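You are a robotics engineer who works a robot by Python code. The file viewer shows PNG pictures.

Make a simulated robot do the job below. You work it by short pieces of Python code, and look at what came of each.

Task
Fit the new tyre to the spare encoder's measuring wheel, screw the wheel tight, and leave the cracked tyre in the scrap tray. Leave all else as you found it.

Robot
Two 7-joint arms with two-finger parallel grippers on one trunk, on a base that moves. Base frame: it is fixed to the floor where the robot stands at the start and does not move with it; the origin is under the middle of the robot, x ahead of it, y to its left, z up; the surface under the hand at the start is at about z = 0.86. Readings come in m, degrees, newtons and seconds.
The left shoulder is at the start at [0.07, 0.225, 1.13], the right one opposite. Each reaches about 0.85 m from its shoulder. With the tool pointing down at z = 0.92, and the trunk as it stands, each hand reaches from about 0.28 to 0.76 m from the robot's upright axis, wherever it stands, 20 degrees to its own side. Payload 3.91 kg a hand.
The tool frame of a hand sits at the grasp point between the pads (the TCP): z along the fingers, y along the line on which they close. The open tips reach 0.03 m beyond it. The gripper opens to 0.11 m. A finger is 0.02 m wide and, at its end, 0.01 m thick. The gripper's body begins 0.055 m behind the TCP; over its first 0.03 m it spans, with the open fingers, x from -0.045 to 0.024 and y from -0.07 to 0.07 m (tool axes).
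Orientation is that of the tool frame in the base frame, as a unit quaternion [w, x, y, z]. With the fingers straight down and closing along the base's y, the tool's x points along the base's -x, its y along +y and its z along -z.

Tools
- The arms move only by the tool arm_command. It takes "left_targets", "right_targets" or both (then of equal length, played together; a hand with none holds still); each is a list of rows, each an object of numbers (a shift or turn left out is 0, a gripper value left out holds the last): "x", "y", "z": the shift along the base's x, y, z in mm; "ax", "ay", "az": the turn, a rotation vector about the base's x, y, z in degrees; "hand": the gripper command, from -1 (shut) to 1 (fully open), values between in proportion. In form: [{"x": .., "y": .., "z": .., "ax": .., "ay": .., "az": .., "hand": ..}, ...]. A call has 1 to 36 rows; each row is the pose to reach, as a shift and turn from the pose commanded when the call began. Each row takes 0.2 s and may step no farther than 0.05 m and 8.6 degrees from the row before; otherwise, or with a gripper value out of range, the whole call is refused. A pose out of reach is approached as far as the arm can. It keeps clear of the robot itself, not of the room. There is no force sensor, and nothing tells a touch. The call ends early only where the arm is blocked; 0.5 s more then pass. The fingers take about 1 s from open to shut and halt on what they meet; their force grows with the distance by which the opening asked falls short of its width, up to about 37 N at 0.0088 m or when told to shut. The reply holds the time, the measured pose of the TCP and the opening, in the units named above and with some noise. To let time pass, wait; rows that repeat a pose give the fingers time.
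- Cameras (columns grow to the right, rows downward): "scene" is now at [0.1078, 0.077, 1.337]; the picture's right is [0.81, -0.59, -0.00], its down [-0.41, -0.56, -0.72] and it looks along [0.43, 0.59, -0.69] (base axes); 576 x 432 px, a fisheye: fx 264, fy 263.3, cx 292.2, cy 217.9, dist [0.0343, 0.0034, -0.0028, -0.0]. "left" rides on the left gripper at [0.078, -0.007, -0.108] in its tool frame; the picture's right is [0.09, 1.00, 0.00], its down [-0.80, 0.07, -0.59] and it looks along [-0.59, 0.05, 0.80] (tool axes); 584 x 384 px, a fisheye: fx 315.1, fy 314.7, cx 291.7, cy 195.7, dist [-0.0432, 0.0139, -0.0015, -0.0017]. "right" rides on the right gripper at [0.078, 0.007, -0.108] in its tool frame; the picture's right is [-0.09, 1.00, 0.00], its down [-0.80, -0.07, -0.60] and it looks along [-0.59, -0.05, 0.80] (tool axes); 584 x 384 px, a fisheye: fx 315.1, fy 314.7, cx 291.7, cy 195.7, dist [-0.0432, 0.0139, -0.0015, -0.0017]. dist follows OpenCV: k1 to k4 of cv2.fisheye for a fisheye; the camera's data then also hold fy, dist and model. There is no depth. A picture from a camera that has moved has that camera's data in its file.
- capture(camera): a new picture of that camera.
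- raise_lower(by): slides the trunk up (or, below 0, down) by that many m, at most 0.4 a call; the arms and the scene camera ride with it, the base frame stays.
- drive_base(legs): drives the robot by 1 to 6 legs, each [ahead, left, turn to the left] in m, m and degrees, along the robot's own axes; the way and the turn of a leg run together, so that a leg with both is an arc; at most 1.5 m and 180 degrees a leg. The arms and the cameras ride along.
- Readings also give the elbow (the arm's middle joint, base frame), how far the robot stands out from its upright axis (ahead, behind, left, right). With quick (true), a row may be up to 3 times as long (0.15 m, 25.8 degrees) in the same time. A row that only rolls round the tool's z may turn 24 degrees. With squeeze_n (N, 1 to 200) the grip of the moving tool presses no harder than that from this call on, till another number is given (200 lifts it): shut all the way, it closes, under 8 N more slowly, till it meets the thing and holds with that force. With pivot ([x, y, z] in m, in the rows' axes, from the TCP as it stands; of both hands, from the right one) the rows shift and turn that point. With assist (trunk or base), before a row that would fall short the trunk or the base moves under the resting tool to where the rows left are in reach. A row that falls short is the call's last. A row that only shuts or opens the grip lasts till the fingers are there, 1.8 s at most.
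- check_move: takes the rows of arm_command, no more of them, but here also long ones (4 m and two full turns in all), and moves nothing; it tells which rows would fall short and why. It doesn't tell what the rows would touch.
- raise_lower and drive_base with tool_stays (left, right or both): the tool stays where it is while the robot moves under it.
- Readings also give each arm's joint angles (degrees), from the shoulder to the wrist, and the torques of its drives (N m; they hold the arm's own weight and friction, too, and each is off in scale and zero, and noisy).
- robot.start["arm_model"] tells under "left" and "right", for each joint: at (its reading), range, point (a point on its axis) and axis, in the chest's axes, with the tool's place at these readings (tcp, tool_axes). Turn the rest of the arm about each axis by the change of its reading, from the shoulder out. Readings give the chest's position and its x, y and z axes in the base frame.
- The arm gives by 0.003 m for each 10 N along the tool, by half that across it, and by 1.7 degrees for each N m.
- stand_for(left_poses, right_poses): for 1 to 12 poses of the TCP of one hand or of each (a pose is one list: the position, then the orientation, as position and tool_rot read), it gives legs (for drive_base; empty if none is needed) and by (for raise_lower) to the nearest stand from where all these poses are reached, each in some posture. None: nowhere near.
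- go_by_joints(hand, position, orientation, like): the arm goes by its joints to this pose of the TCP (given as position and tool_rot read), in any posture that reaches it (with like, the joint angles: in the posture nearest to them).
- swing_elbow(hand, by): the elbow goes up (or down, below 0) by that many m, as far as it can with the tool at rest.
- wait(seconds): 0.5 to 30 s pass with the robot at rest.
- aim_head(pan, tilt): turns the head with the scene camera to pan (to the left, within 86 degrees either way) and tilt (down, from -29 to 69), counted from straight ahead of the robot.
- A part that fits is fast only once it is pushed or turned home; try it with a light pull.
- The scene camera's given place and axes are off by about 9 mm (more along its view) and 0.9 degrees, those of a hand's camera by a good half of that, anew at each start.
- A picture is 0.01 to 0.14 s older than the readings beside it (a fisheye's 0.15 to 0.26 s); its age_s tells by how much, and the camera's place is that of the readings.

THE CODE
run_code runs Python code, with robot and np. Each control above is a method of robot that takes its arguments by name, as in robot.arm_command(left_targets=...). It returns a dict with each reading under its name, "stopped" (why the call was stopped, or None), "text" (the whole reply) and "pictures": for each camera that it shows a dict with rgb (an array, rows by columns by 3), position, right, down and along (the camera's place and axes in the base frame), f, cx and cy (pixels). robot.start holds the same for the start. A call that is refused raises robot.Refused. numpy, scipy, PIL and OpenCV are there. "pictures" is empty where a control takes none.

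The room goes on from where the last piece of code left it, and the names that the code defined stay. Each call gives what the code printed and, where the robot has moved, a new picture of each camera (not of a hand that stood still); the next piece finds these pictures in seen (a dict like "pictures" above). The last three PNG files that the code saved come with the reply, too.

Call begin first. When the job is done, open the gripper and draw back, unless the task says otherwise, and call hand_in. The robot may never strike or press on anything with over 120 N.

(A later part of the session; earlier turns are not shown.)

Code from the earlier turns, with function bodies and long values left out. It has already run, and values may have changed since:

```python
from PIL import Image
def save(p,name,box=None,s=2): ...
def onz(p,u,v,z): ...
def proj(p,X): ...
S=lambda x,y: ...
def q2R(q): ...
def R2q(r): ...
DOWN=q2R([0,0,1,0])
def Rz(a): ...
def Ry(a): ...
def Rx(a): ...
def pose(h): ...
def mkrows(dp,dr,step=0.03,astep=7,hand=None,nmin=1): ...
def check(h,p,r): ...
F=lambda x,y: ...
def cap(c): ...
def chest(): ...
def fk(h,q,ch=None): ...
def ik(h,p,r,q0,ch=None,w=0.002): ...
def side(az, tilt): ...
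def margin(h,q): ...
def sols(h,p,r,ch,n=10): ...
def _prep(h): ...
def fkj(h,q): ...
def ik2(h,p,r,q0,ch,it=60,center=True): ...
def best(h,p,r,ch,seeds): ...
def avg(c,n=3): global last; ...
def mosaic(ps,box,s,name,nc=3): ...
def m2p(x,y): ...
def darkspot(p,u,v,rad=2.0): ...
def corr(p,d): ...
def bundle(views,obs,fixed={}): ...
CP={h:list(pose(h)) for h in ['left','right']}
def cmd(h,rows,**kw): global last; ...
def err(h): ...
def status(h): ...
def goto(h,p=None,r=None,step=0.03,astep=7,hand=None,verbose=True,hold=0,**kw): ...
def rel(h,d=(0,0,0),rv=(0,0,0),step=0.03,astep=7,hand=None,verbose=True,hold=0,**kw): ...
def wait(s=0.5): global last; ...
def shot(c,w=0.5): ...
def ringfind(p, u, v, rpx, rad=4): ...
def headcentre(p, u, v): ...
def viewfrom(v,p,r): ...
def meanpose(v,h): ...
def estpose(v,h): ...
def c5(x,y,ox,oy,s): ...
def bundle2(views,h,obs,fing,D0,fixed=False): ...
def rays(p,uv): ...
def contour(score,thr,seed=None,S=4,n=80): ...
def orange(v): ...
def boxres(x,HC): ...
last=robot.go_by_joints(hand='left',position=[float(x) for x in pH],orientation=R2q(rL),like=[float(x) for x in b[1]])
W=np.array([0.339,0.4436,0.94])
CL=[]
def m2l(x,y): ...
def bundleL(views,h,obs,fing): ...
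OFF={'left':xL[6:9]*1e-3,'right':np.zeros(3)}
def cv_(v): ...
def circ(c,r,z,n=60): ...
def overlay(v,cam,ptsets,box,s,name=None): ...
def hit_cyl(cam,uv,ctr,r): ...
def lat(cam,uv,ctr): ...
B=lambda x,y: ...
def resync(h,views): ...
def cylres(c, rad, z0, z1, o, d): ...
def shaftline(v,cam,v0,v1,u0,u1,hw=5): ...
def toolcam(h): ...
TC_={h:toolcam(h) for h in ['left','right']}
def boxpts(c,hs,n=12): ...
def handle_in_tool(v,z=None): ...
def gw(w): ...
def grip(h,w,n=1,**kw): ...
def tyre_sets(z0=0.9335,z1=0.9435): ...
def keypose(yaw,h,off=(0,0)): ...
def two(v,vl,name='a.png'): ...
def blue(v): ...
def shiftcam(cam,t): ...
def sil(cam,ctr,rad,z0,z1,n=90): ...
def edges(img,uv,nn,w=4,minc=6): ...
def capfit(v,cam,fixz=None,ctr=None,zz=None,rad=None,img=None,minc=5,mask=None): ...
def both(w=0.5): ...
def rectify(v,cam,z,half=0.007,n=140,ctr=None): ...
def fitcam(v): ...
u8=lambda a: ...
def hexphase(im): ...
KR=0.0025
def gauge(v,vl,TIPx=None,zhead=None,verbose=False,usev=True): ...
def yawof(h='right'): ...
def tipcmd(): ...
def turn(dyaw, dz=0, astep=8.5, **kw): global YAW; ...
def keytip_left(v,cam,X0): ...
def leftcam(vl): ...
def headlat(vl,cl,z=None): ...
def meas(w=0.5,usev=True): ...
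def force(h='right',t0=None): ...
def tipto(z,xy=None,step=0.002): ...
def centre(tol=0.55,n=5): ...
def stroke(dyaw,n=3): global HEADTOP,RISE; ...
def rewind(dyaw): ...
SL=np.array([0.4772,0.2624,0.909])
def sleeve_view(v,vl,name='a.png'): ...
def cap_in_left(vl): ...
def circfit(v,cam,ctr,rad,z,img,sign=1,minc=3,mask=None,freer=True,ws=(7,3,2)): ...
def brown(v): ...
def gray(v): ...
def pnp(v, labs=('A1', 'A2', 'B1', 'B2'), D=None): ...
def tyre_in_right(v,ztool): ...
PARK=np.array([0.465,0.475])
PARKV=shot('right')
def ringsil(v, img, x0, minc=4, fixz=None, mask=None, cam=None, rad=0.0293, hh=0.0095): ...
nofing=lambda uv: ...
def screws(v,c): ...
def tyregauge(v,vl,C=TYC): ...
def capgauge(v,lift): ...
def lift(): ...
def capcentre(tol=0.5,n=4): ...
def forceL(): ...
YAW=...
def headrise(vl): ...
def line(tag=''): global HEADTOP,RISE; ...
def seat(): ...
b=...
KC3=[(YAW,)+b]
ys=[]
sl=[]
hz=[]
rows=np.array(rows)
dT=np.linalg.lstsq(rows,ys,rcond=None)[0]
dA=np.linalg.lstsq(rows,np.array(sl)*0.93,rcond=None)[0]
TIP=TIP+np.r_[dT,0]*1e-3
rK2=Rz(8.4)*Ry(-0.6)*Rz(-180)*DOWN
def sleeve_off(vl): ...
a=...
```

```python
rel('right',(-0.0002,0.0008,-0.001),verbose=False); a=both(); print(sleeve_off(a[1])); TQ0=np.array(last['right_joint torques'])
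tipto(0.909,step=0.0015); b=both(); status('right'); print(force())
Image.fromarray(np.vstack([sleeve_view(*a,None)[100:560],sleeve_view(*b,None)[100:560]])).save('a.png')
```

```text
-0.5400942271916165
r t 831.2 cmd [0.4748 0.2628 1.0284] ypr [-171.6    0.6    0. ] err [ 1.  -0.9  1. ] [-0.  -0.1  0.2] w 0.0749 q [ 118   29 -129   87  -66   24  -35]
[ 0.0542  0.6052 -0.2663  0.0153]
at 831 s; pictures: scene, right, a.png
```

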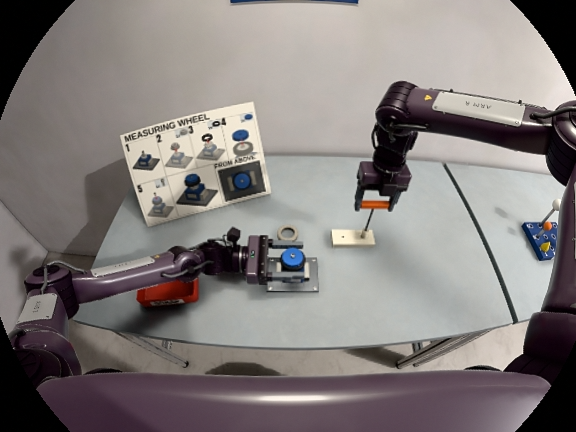

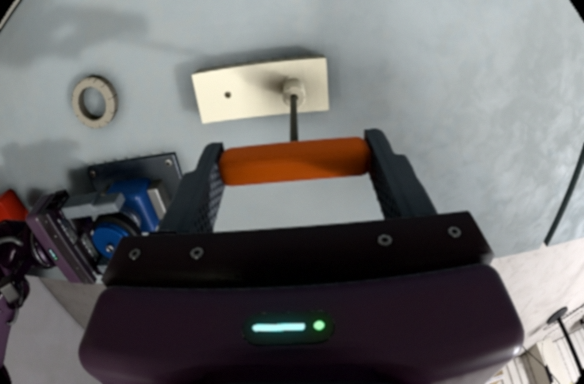

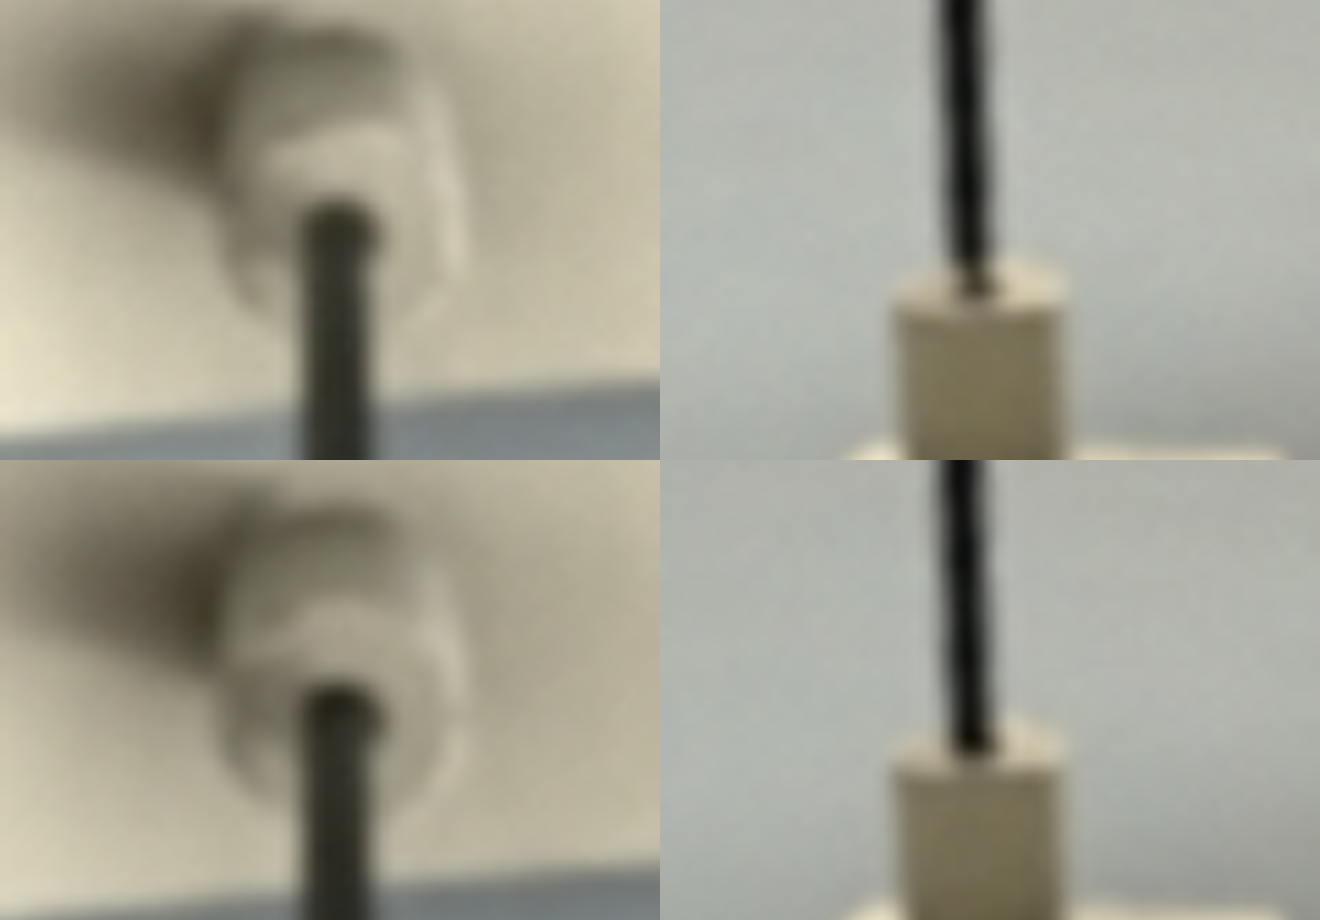

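```python
rel('right',(-0.0002,-0.0004,0),verbose=False)
ok=True
for z in [0.9065,0.904,0.900,0.893,0.886,0.8825]:
    tipto(z,step=0.0015); wait(); status('right'); f=force(); print(f)
    if err('right')[0][2]>3 or f[2]<-6: ok=False; break
if ok:
    grip('right',0.080); grip('right',0.11); v=shot('right'); print(handle_in_tool(v,15))
    rel('right',(0,0,0.08),step=0.02)
else:
    sleeve_view(*both())
```

```text
r t 833.0 cmd [0.4746 0.2624 1.0259] ypr [-171.6    0.6    0. ] err [-0.4 -0.3 -0.6] [-0.  -0.2  0.1] w 0.0749 q [ 116   30 -128   87  -67   23  -35]
[-0.2885  0.4698  0.167   0.1217]
r t 834.0 cmd [0.4746 0.2624 1.0234] ypr [-171.6    0.6    0. ] err [-0.  -0.8  0.5] [-0.  -0.1  0.2] w 0.0749 q [ 116   30 -128   86  -67   23  -36]
[-0.0803  0.5415  0.0095  0.0591]
r t 835.5 cmd [0.4746 0.2624 1.0194] ypr [-171.6    0.6    0. ] err [ 0.8 -1.3  0.3] [-0.  -0.2  0.2] w 0.0749 q [ 116   30 -128   86  -66   22  -36]
[-0.2052  0.2183 -0.1445  0.0651]
r t 837.3 cmd [0.4746 0.2624 1.0124] ypr [-171.6    0.6    0. ] err [ 0.3 -0.1 -1.3] [-0.  -0.2  0.2] w 0.0749 q [ 115   30 -128   86  -66   22  -35]
[-0.3392  0.2181  0.2562  0.0712]
r t 839.0 cmd [0.4746 0.2624 1.0054] ypr [-171.6    0.6    0. ] err [-0.6 -0.1  0.2] [-0.1 -0.2  0.2] w 0.0749 q [ 114   30 -128   86  -65   21  -35]
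[-0.658   0.771  -0.0463  0.0879]
r t 840.4 cmd [0.4746 0.2624 1.0019] ypr [-171.6    0.6    0. ] err [0.7 0.7 0. ] [-0.  -0.1  0.2] w 0.0749 q [ 112   31 -126   86  -67   20  -36]
[-0.3925  0.5065  0.0533  0.1397]
(array([ 2.1357, -0.0868, -0.2178, 15.    ]), np.float64(0.24444885589618368))
r t 844.4 cmd [0.4746 0.2624 1.0819] ypr [-171.6    0.6    0. ] err [ 1.1  0.3 -0.4] [-0.  -0.1  0.1] w 0.1098 q [ 120   31 -123   85  -75   26  -39]
at 844 s; pictures: scene, right
```

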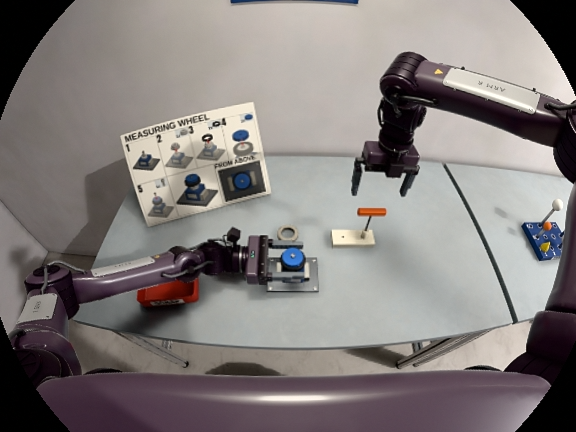

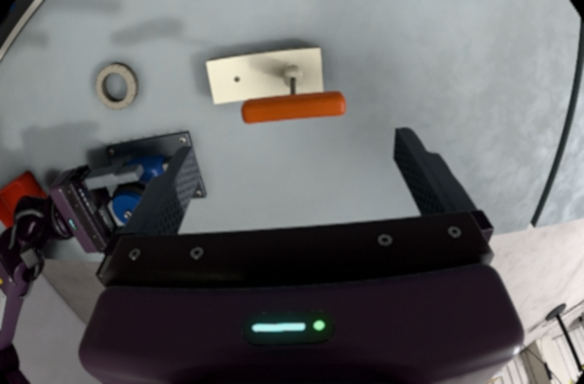

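```python
goto('right',[0.343,0.39,1.09],Rz(-235)*DOWN); goto('right',[0.343,0.39,1.05],Rz(-260)*DOWN)
grip('left',0.064); grip('left',0.054); a=both(); TL0=np.array(last['left_joint torques'])
rel('left',(0,0,0.003),step=0.001); b=both(); print('pull',forceL().round(1),capgauge(a[0],0)[0],capgauge(b[0],0)[0])
rel('left',(0,0,-0.003),step=0.001); grip('left',0.075); grip('left',0.11)
r=side(-80,5)
goto('left',W-r.apply([0,0,0.07]),r,step=0.015)
goto('right',[0.42,0.22,1.16],Rz(-220)*DOWN)
n1=shot('left')
goto('left',W-r.apply([0,0,0.13]),r,step=0.02); n2=shot('left')
mosaic([CL[-1],n1],(222,80,362,220),5,'a.png',2); mosaic([CL[-2],n2],(232,60,342,170),6.4,'b.png',2)
mosaic([a[0],b[0]],(232,100,352,200),5,'c.png',2)
```

```text
r t 847.3 cmd [0.343 0.39  1.09 ] ypr [125.   0.   0.] err [ 0.3 -1.   0.3] [-0.1  0.1  0.1] w 0.1098 q [ 123   21 -113  106  -72   27   57]
r t 848.5 cmd [0.343 0.39  1.05 ] ypr [100.   0.   0.] err [ 2.8 -1.4 -0.2] [-0.2  0.1 -0. ] w 0.1098 q [ 117   21 -113  105  -71   20   82]
l t 851.4 cmd [0.3373 0.449  0.9407] ypr [100.  87.  -0.] err [ 0.2 -1.  -3. ] [ 0.3  0.2 -0. ] w 0.0591 q [  50   47  -90   92   -2   42 -132]
pull [-0.8  1.4  4.3] [339.4996 443.1827] [339.3818 443.5948]
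l t 852.6 cmd [0.3373 0.449  0.9377] ypr [100.  87.  -0.] err [ 0.2 -1.   0. ] [0.3 0.3 0.1] w 0.0591 q [  50   47  -90   92   -2   42 -132]
l t 856.5 cmd [0.3269 0.5123 0.9461] ypr [100.  85.   0.] err [-0.5 -0.3 -1.2] [-0.2  0.2  0.1] w 0.1102 q [  52   56  -91   94   -4   48 -132]
r t 858.5 cmd [0.42 0.22 1.16] ypr [140.   0.   0.] err [ 1.  -0.9 -0.3] [-0.1 -0.2  0. ] w 0.1098 q [ 140   37 -131   99  -78   36   10]
l t 860.1 cmd [0.3165 0.5711 0.9513] ypr [100.  85.   0.] err [ 1.8  0.7 -2.6] [-0.1  0.2  0.1] w 0.1102 q [  52   62  -91   92   -5   56 -133]
at 861 s; pictures: scene, right, left, a.png, b.png, c.png
```

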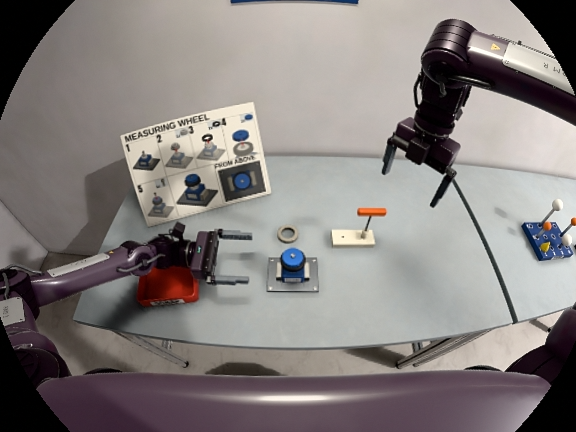

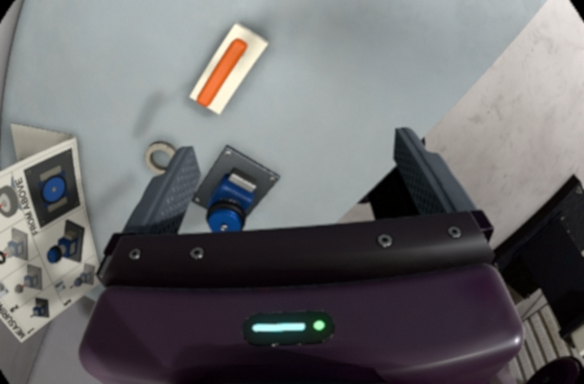

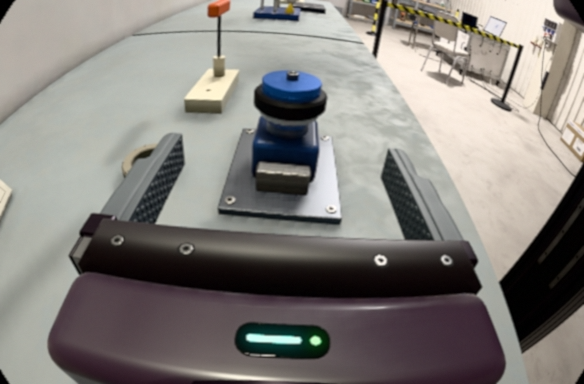

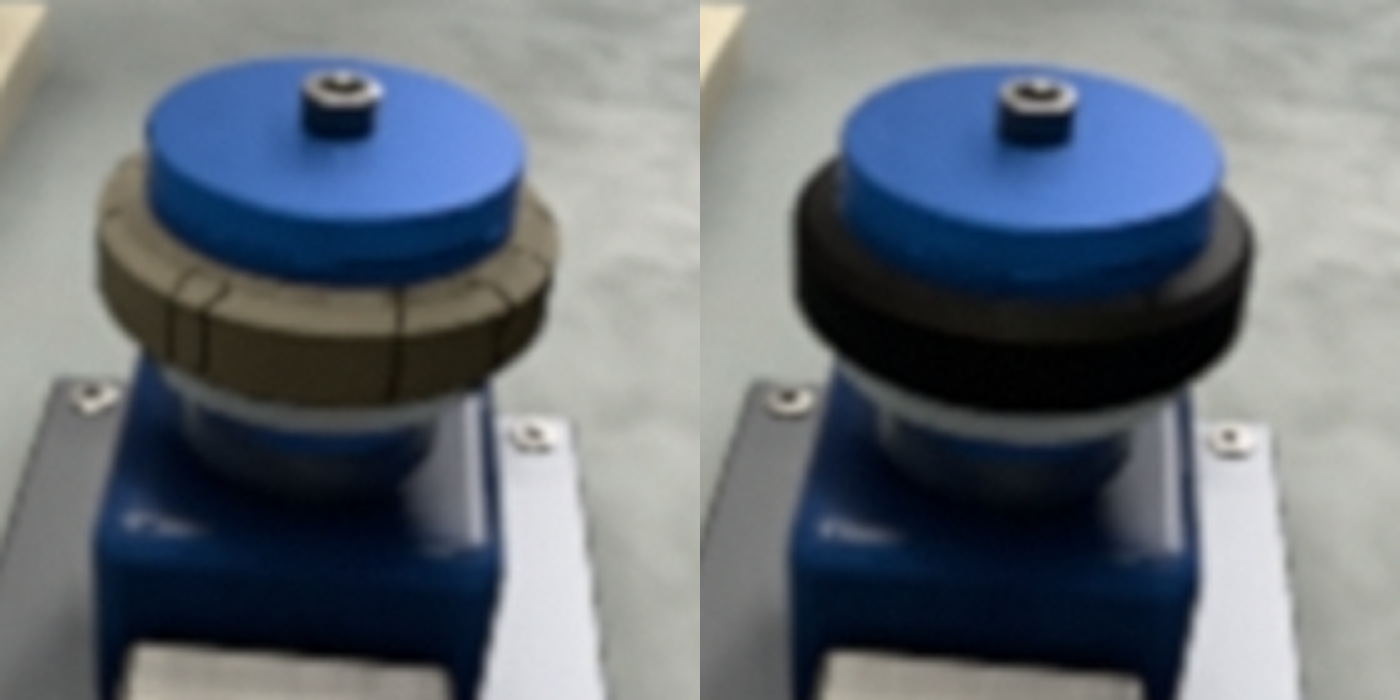

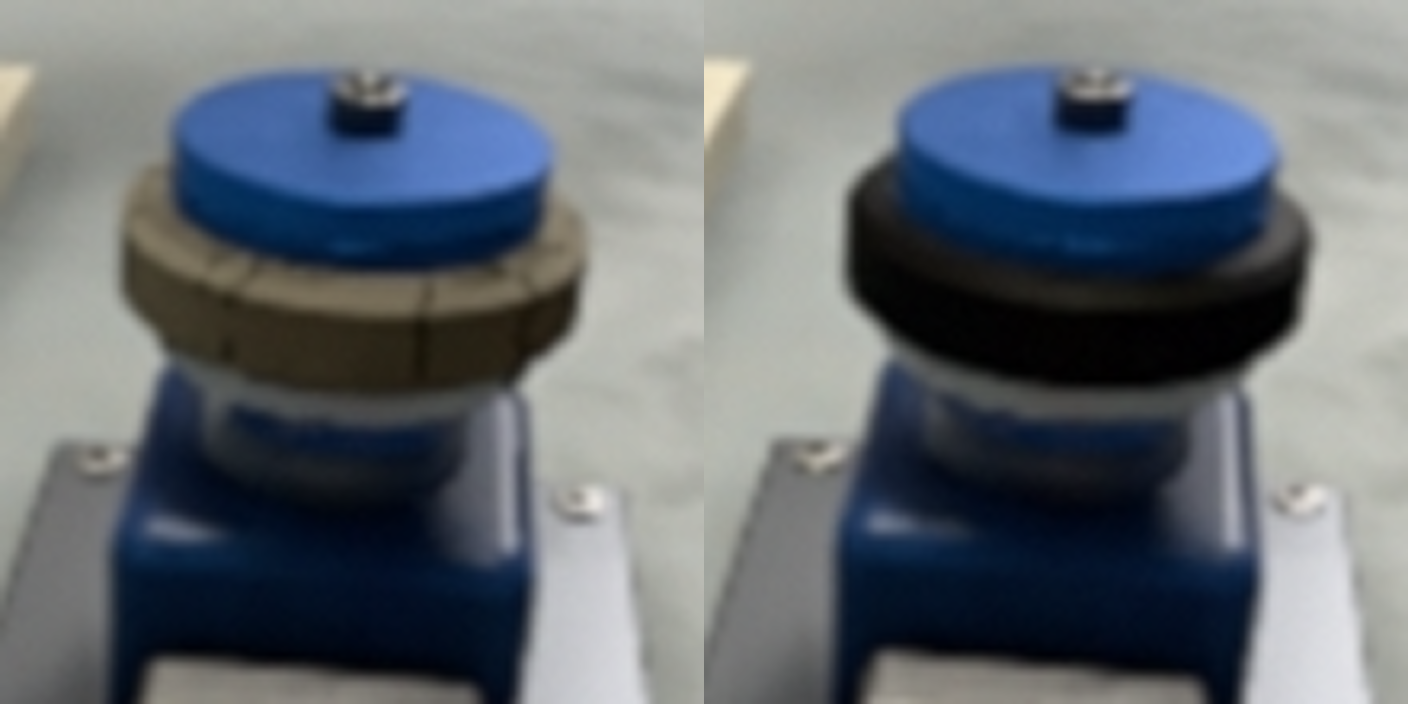

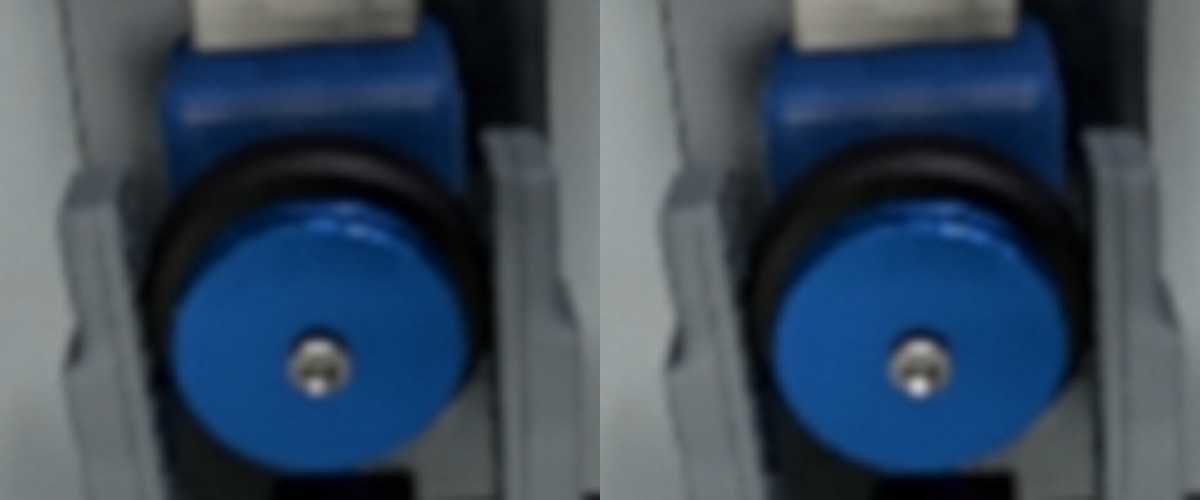

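```python
x,q=ringsil(PARKV,brown(PARKV),[PARK[0],PARK[1],0.867],minc=2,fixz=0,cam=cv_(PARKV)); print('old tyre',x,q); OT=x[:2]*1e-3
sc=cap('scene'); save(sc,'a.png',(120,235,220,320),8)
for uv in [(141,258),(199,253),(199,299),(138,303)]: print(onz(sc,*uv,0.89))
print('ref',onz(sc,288,233,0.873))
def multi(h,wps):
    p0,r0=CP[h]; rows=[]
    for p,r in wps:
        d=(np.array(p)-p0)*1e3; rv=(r*r0.inv()).as_rotvec(degrees=True)
        rows.append(dict(x=float(d[0]),y=float(d[1]),z=float(d[2]),ax=float(rv[0]),ay=float(rv[1]),az=float(rv[2])))
    return robot.check_move(**{h+'_targets':rows})['text']
def top(az): return Rz(az+180)*DOWN
for az in [-80,-50,-110]:
    print(az,multi('left',[([0.32,0.57,1.06],side(-80,5)),([0.38,0.55,1.06],side(-80,45)),(np.r_[OT,1.02],top(az)),(np.r_[OT,0.893],top(az)),(np.r_[OT,1.02],top(az)),([0.26,0.73,1.0],top(az)),([0.26,0.73,0.897],top(az))]))
```

```text
old tyre [463.8684 478.0909 867.0019] 0.43
[0.2981 0.8674 0.89  ]
[0.3492 0.7002 0.89  ]
[0.224  0.6542 0.89  ]
[0.1725 0.8121 0.89  ]
ref [0.4669 0.4797 0.873 ]
-80 every row is in reach
-50 every row is in reach
-110 every row is in reach
at 861 s; pictures: scene, a.png
```

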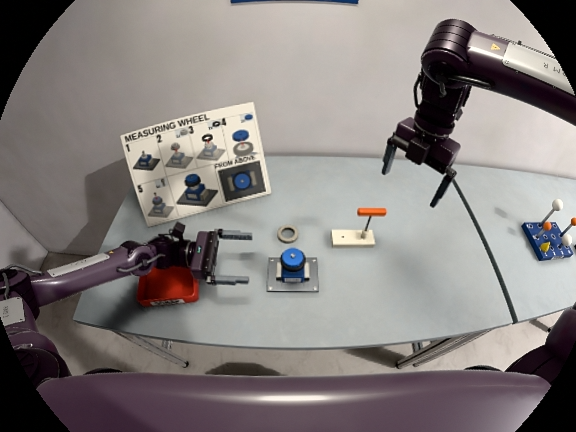

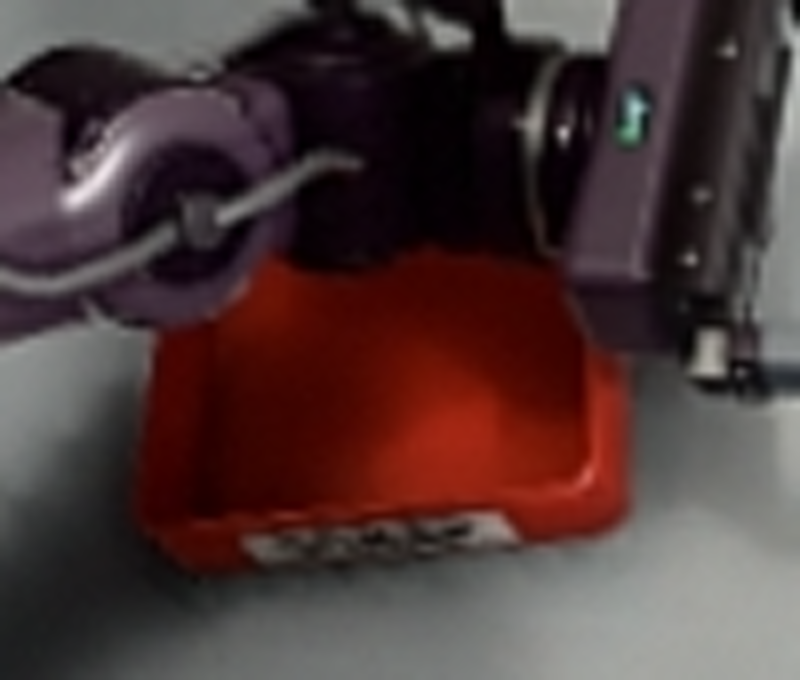

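```python
goto('left',[0.32,0.57,1.06],side(-80,5))
goto('left',[0.38,0.55,1.06],side(-80,45))
rO=top(-80)
goto('left',np.r_[OT,1.03],rO)
goto('left',np.r_[OT-OFF['left'][:2],0.93],rO,step=0.02,hand=gw(0.095))
vl=shot('left'); print(ringsil(vl,brown(vl),[0,0,0.063],minc=2,fixz=0,cam=TC_['left']),last['left_elbow'])
save(vl,'a.png',(182,50,412,230),4)
```

```text
l t 861.9 cmd [0.32 0.57 1.06] ypr [100.  85.   0.] err [1.5 0.  0.7] [-0.1  0.2  0.1] w 0.1102 q [  59   71  -84  106  -10   52 -123]
l t 863.6 cmd [0.38 0.55 1.06] ypr [100.  45.   0.] err [ 0.  -2.  -0.4] [ 0.1 -0.   0.1] w 0.1102 q [  89   54  -91  102  -52   27 -123]
l t 866.2 cmd [0.4639 0.4781 1.03  ] ypr [100.   0.   0.] err [-0.3 -1.4 -1.3] [ 0.1  0.2 -0. ] w 0.1102 q [ 107    0 -117   60  -74   28 -119]
l t 868.4 cmd [0.4629 0.4784 0.93  ] ypr [100.   0.   0.] err [ 1.3  2.  -0.4] [ 0.1  0.2 -0. ] w 0.0951 q [  96   -2 -121   57  -66   22 -118]
(array([ 1.7595,  0.0186, 62.9986]), 0.38) [0.2258, 0.6319, 1.2915]
at 869 s; pictures: scene, left, a.png
```

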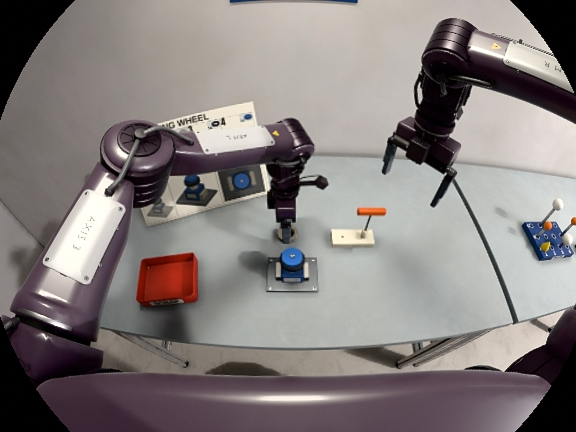

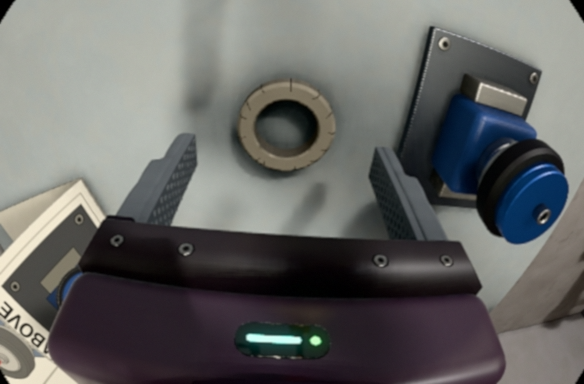

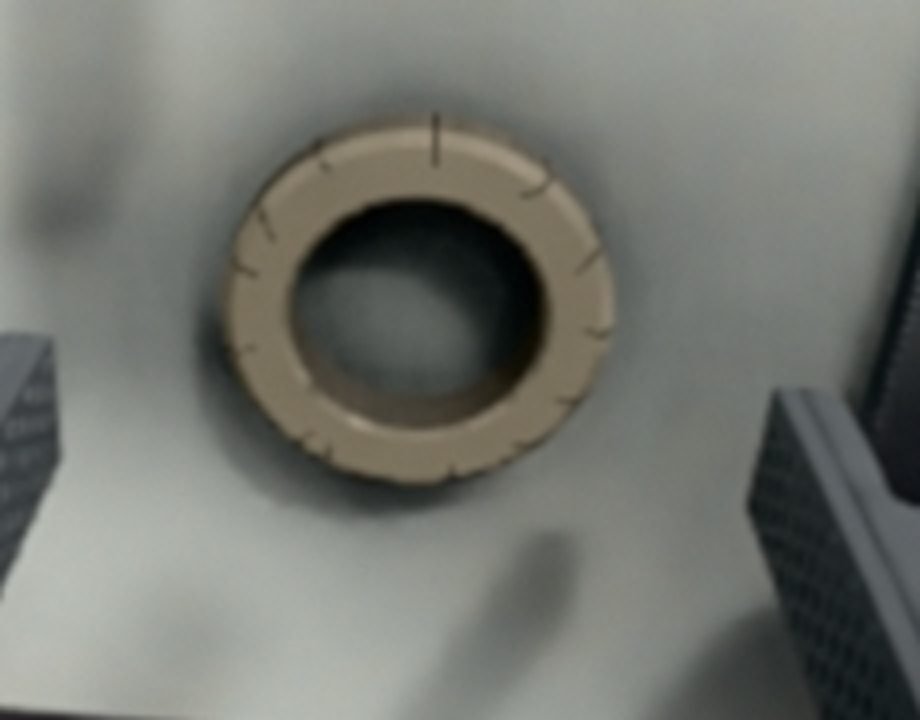

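```python
rel('left',rO.apply([0.001,0,0.025]),step=0.01)
goto('left',np.r_[CP['left'][0][:2],0.893],rO,step=0.004)
vl=shot('left'); print(ringsil(vl,brown(vl),[0,0,0.026],minc=2,cam=TC_['left']))
grip('left',0.064); grip('left',0.055); grip('left',0.0); status('left')
rel('left',(0,0,0.02),step=0.007); rel('left',(0,0,0.11),step=0.025)
TR=np.array([0.258,0.756]); rTr=top(-73)
goto('left',[0.36,0.60,1.03],rO,step=0.025)
goto('left',np.r_[TR,1.02],rTr,step=0.025)
goto('left',np.r_[TR,0.96],rTr,step=0.02)
vl=shot('left'); c=cv_(vl)
overlay(vl,c,[circ(TR,.0293,.863),circ(TR,.05,.89)],(120,0,470,240),3.5,'a.png');
```

```text
l t 869.8 cmd [0.463  0.4775 0.905 ] ypr [100.   0.   0.] err [0.8 0.6 0.3] [ 0.1  0.2 -0. ] w 0.0951 q [  93   -3 -123   54  -64   21 -118]
l t 870.9 cmd [0.463  0.4775 0.893 ] ypr [100.   0.   0.] err [-0.6  0.2  0.6] [ 0.1  0.2 -0. ] w 0.0951 q [  92   -3 -123   53  -64   21 -118]
(array([ 1.2717, -0.3924, 26.2811]), 0.22)
l t 873.6 cmd [0.463  0.4775 0.893 ] ypr [100.   0.   0.] err [0.4 0.  0.5] [ 0.2 -0.1 -0. ] w 0.0589 q [  92   -3 -123   53  -63   20 -118]
l t 874.6 cmd [0.463  0.4775 0.913 ] ypr [100.   0.   0.] err [-0.5  0.   0.7] [ 0.2 -0.1 -0.2] w 0.0589 q [  94   -2 -122   56  -65   21 -118]
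l t 876.1 cmd [0.463  0.4775 1.023 ] ypr [100.   0.   0.] err [-0.7 -0.8  0.6] [ 0.2 -0.1 -0.2] w 0.0589 q [ 106    0 -118   61  -73   28 -118]
l t 878.1 cmd [0.36 0.6  1.03] ypr [100.   0.   0.] err [-1.   1.   0.4] [ 0.2 -0.1 -0. ] w 0.0589 q [ 113   32 -116  100  -73   16 -114]
l t 880.9 cmd [0.258 0.756 1.02 ] ypr [107.   0.   0.] err [-0.4  0.6 -0.8] [ 0.2  0.1 -0.2] w 0.0589 q [ 123   66 -126  115  -79    9 -126]
l t 882.1 cmd [0.258 0.756 0.96 ] ypr [107.   0.   0.] err [1.1 1.4 0.4] [ 0.2  0.1 -0.2] w 0.0589 q [ 115   65 -129  113  -71    3 -127]
at 883 s; pictures: scene, left, a.png
```

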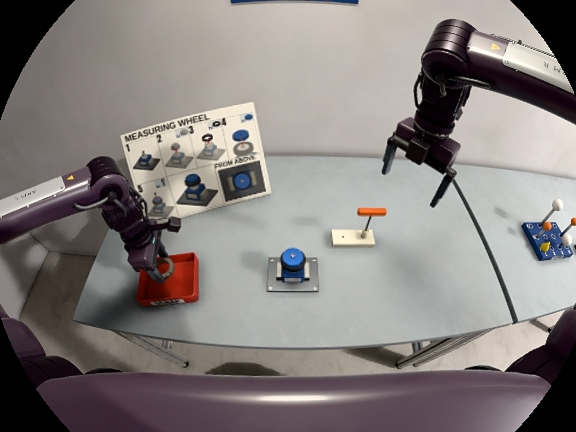

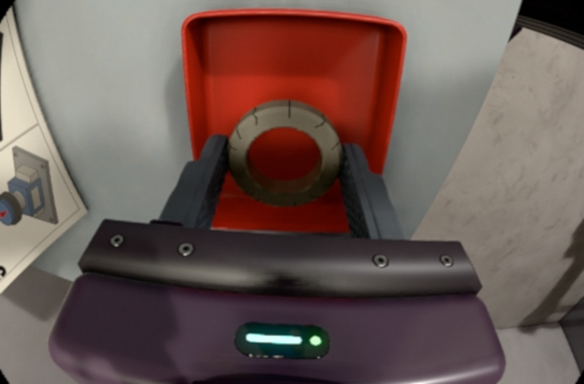

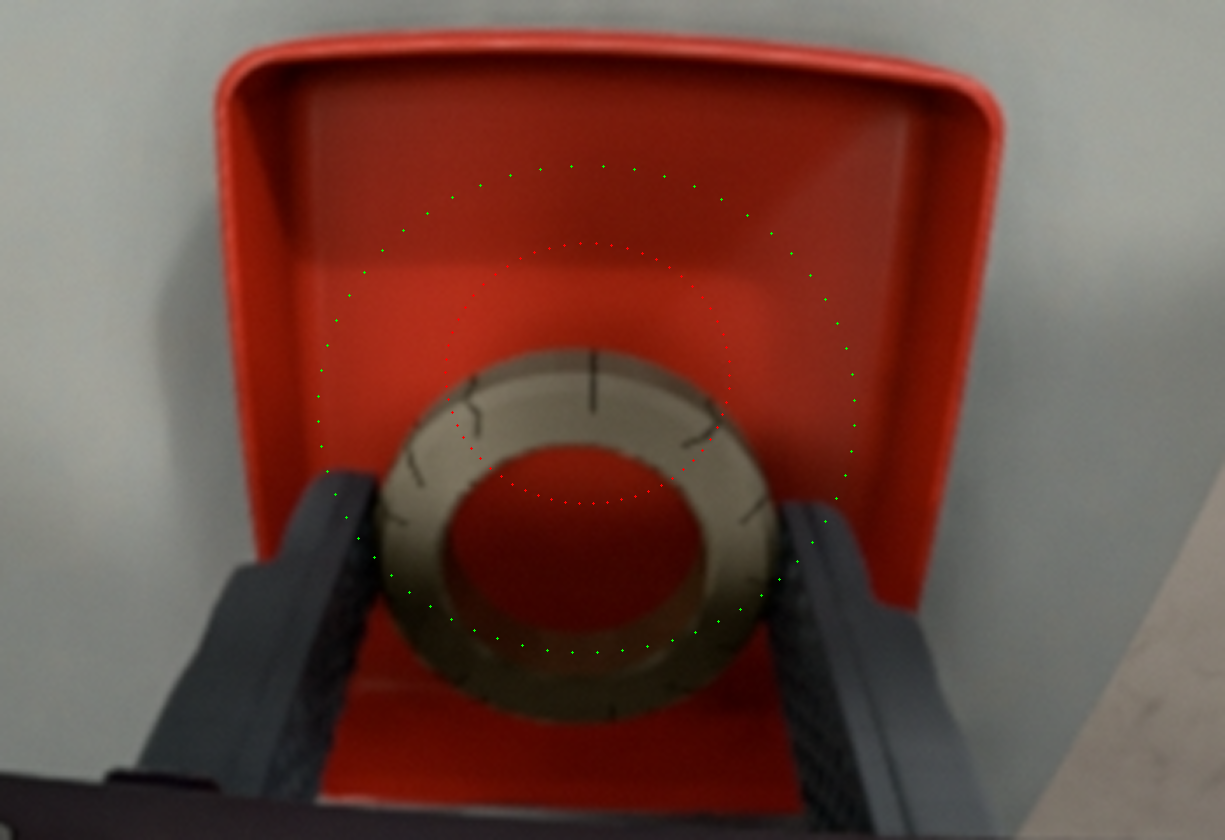

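```python
TR=TR+rTr.apply([0,0.003,0])[:2]
goto('left',np.r_[TR,0.915],rTr,step=0.012)
goto('left',np.r_[TR,0.903],rTr,step=0.004); wait(); TL0=np.array(last['left_joint torques'])
for z in np.arange(0.901,0.890,-0.0015):
    goto('left',np.r_[TR,z],rTr); wait(); f=forceL(); print(f.round(1))
    if f[2]<-2.5: break
rel('left',(0,0,0.0008),verbose=False)
grip('left',0.072)
rel('left',(0,0,0.02),step=0.007); rel('left',(0,0,0.10),step=0.025)
grip('left',0.11)
vl=shot('left'); save(vl,'a.png',(150,0,440,220),4)
```

```text
l t 883.8 cmd [0.2551 0.7551 0.915 ] ypr [107.   0.   0.] err [0.9 1.  1.5] [ 0.2  0.1 -0.2] w 0.0589 q [ 106   64 -127  110  -66   -2 -128]
l t 884.8 cmd [0.2551 0.7551 0.903 ] ypr [107.   0.   0.] err [-1.   1.9  0.6] [ 0.2  0.1 -0.2] w 0.0589 q [  99   64 -122  109  -67   -4 -130]
l t 885.9 cmd [0.2551 0.7551 0.901 ] ypr [107.   0.   0.] err [0.9 0.3 0.1] [ 0.2  0.1 -0.2] w 0.0589 q [  98   64 -122  109  -66   -4 -130]
[ 0.1  0.2 -0.6]
l t 886.8 cmd [0.2551 0.7551 0.8995] ypr [107.   0.   0.] err [-0.1  0.6  1.7] [ 0.2  0.1 -0.2] w 0.0589 q [  98   64 -122  108  -66   -4 -130]
[-0.1 -0.2 -0.8]
l t 887.8 cmd [0.2551 0.7551 0.898 ] ypr [107.   0.   0.] err [ 0.7 -0.5  0.4] [ 0.2  0.1 -0. ] w 0.0589 q [  98   64 -122  108  -66   -4 -130]
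[ 0.   0.1 -0.8]
l t 888.9 cmd [0.2551 0.7551 0.8965] ypr [107.   0.   0.] err [-0.6  0.8  2.2] [ 0.2  0.1 -0. ] w 0.0589 q [  98   64 -122  108  -66   -4 -130]
[ 0.1 -1.4 -3.4]
l t 891.7 cmd [0.2551 0.7551 0.9173] ypr [107.   0.   0.] err [-0.  -0.2 -0.4] [ 0.1  0.1 -0. ] w 0.0727 q [ 100   65 -120  110  -69   -3 -129]
l t 893.1 cmd [0.2551 0.7551 1.0173] ypr [107.   0.   0.] err [ 0.5  1.1 -0.4] [ 0.  0. -0.] w 0.0727 q [ 118   68 -121  115  -81    7 -126]
at 895 s; pictures: scene, left, a.png
```

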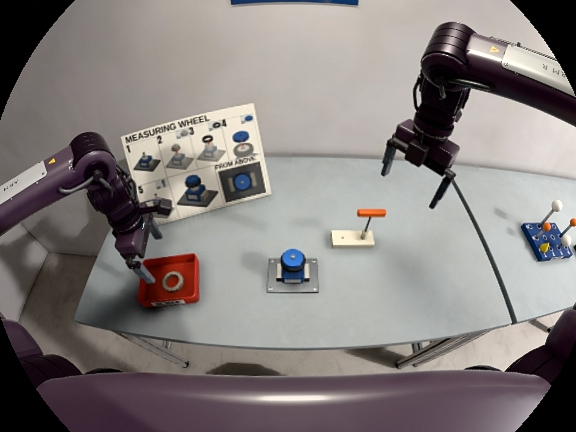

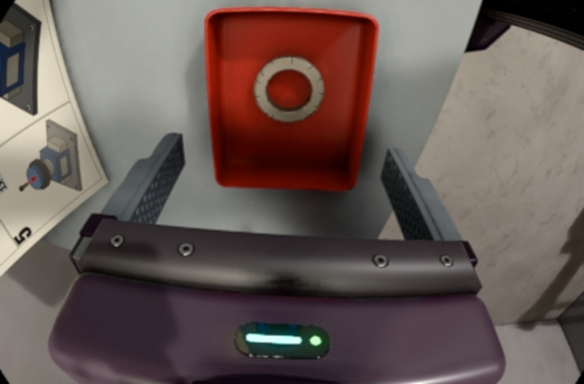

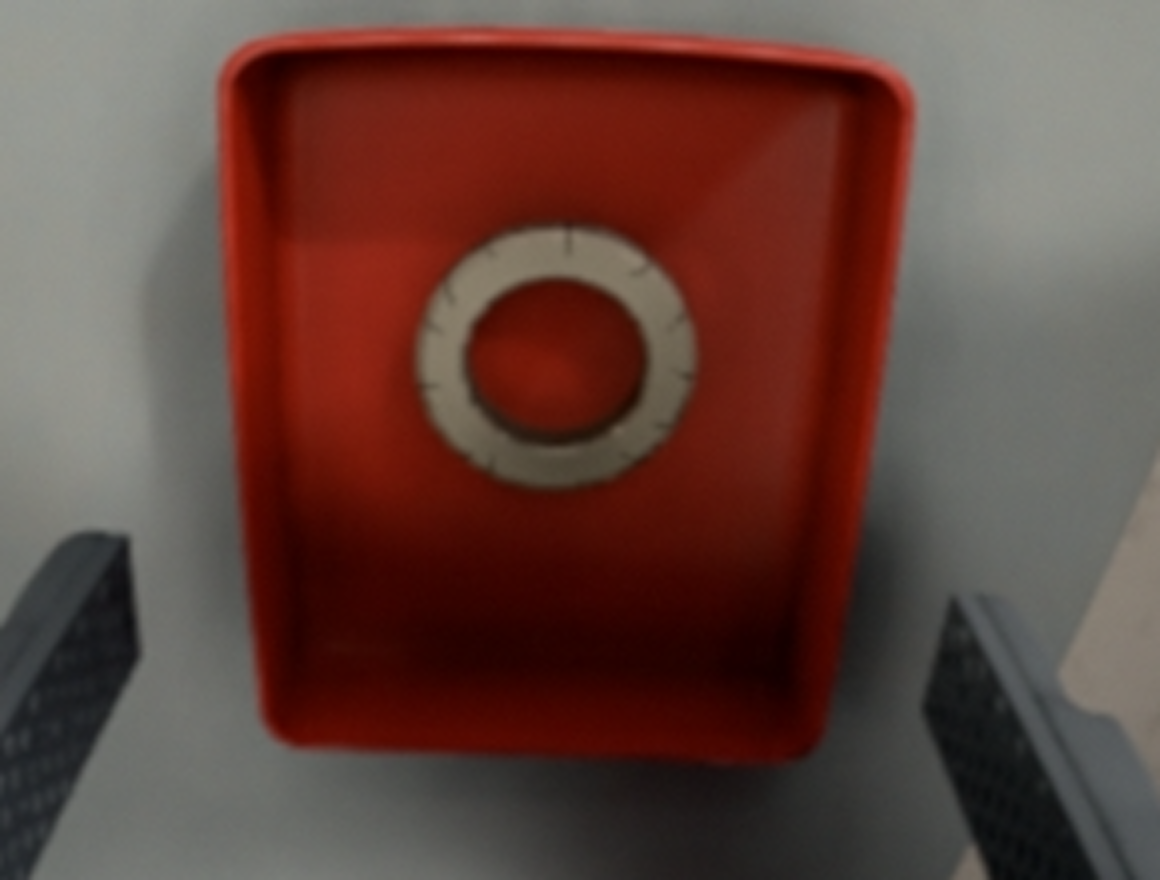

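```python
p=[0.25,0.78,1.12]; print(check('left',p,rTr))
goto('left',p,rTr,step=0.025); wait(2)
sc=cap('scene'); save(sc,'a.png',(110,170,430,320),4.5)
```

```text
every row is in reach
l t 896.6 cmd [0.25 0.78 1.12] ypr [107.   0.   0.] err [ 0.1 -1.9 -0.1] [-0.1  0.1 -0.1] w 0.1096 q [ 150   62 -142  115  -84   24 -131]
at 899 s; pictures: scene, left, a.png
```

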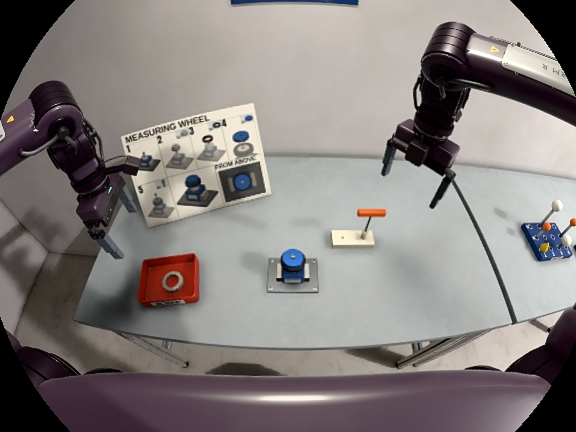

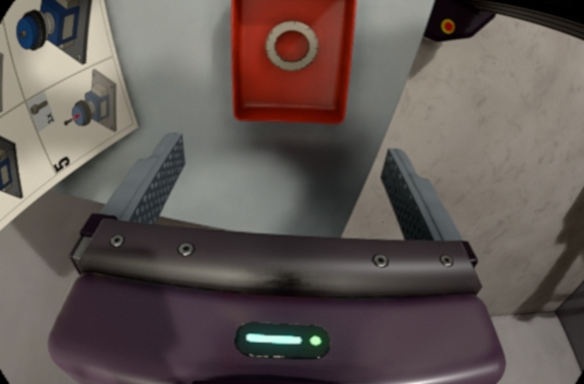

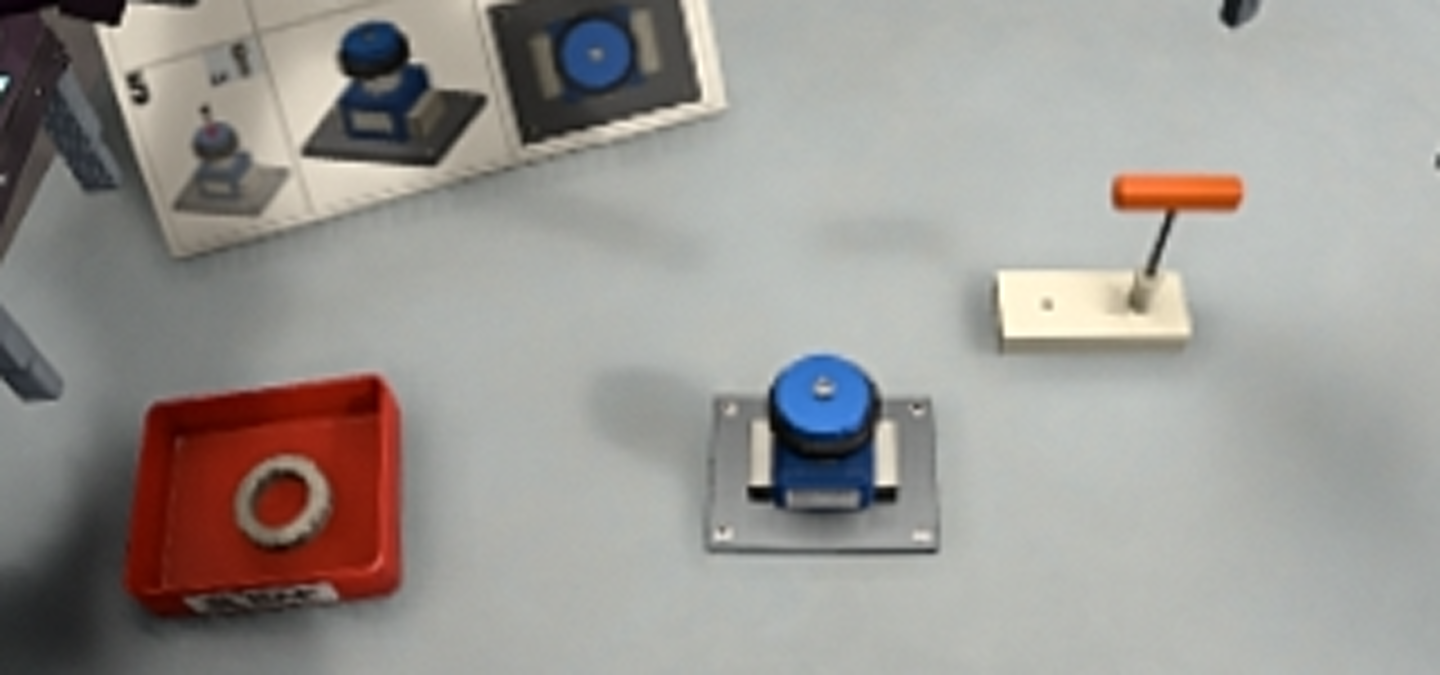

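Request:
hand_in()

```text
Handed in.
```

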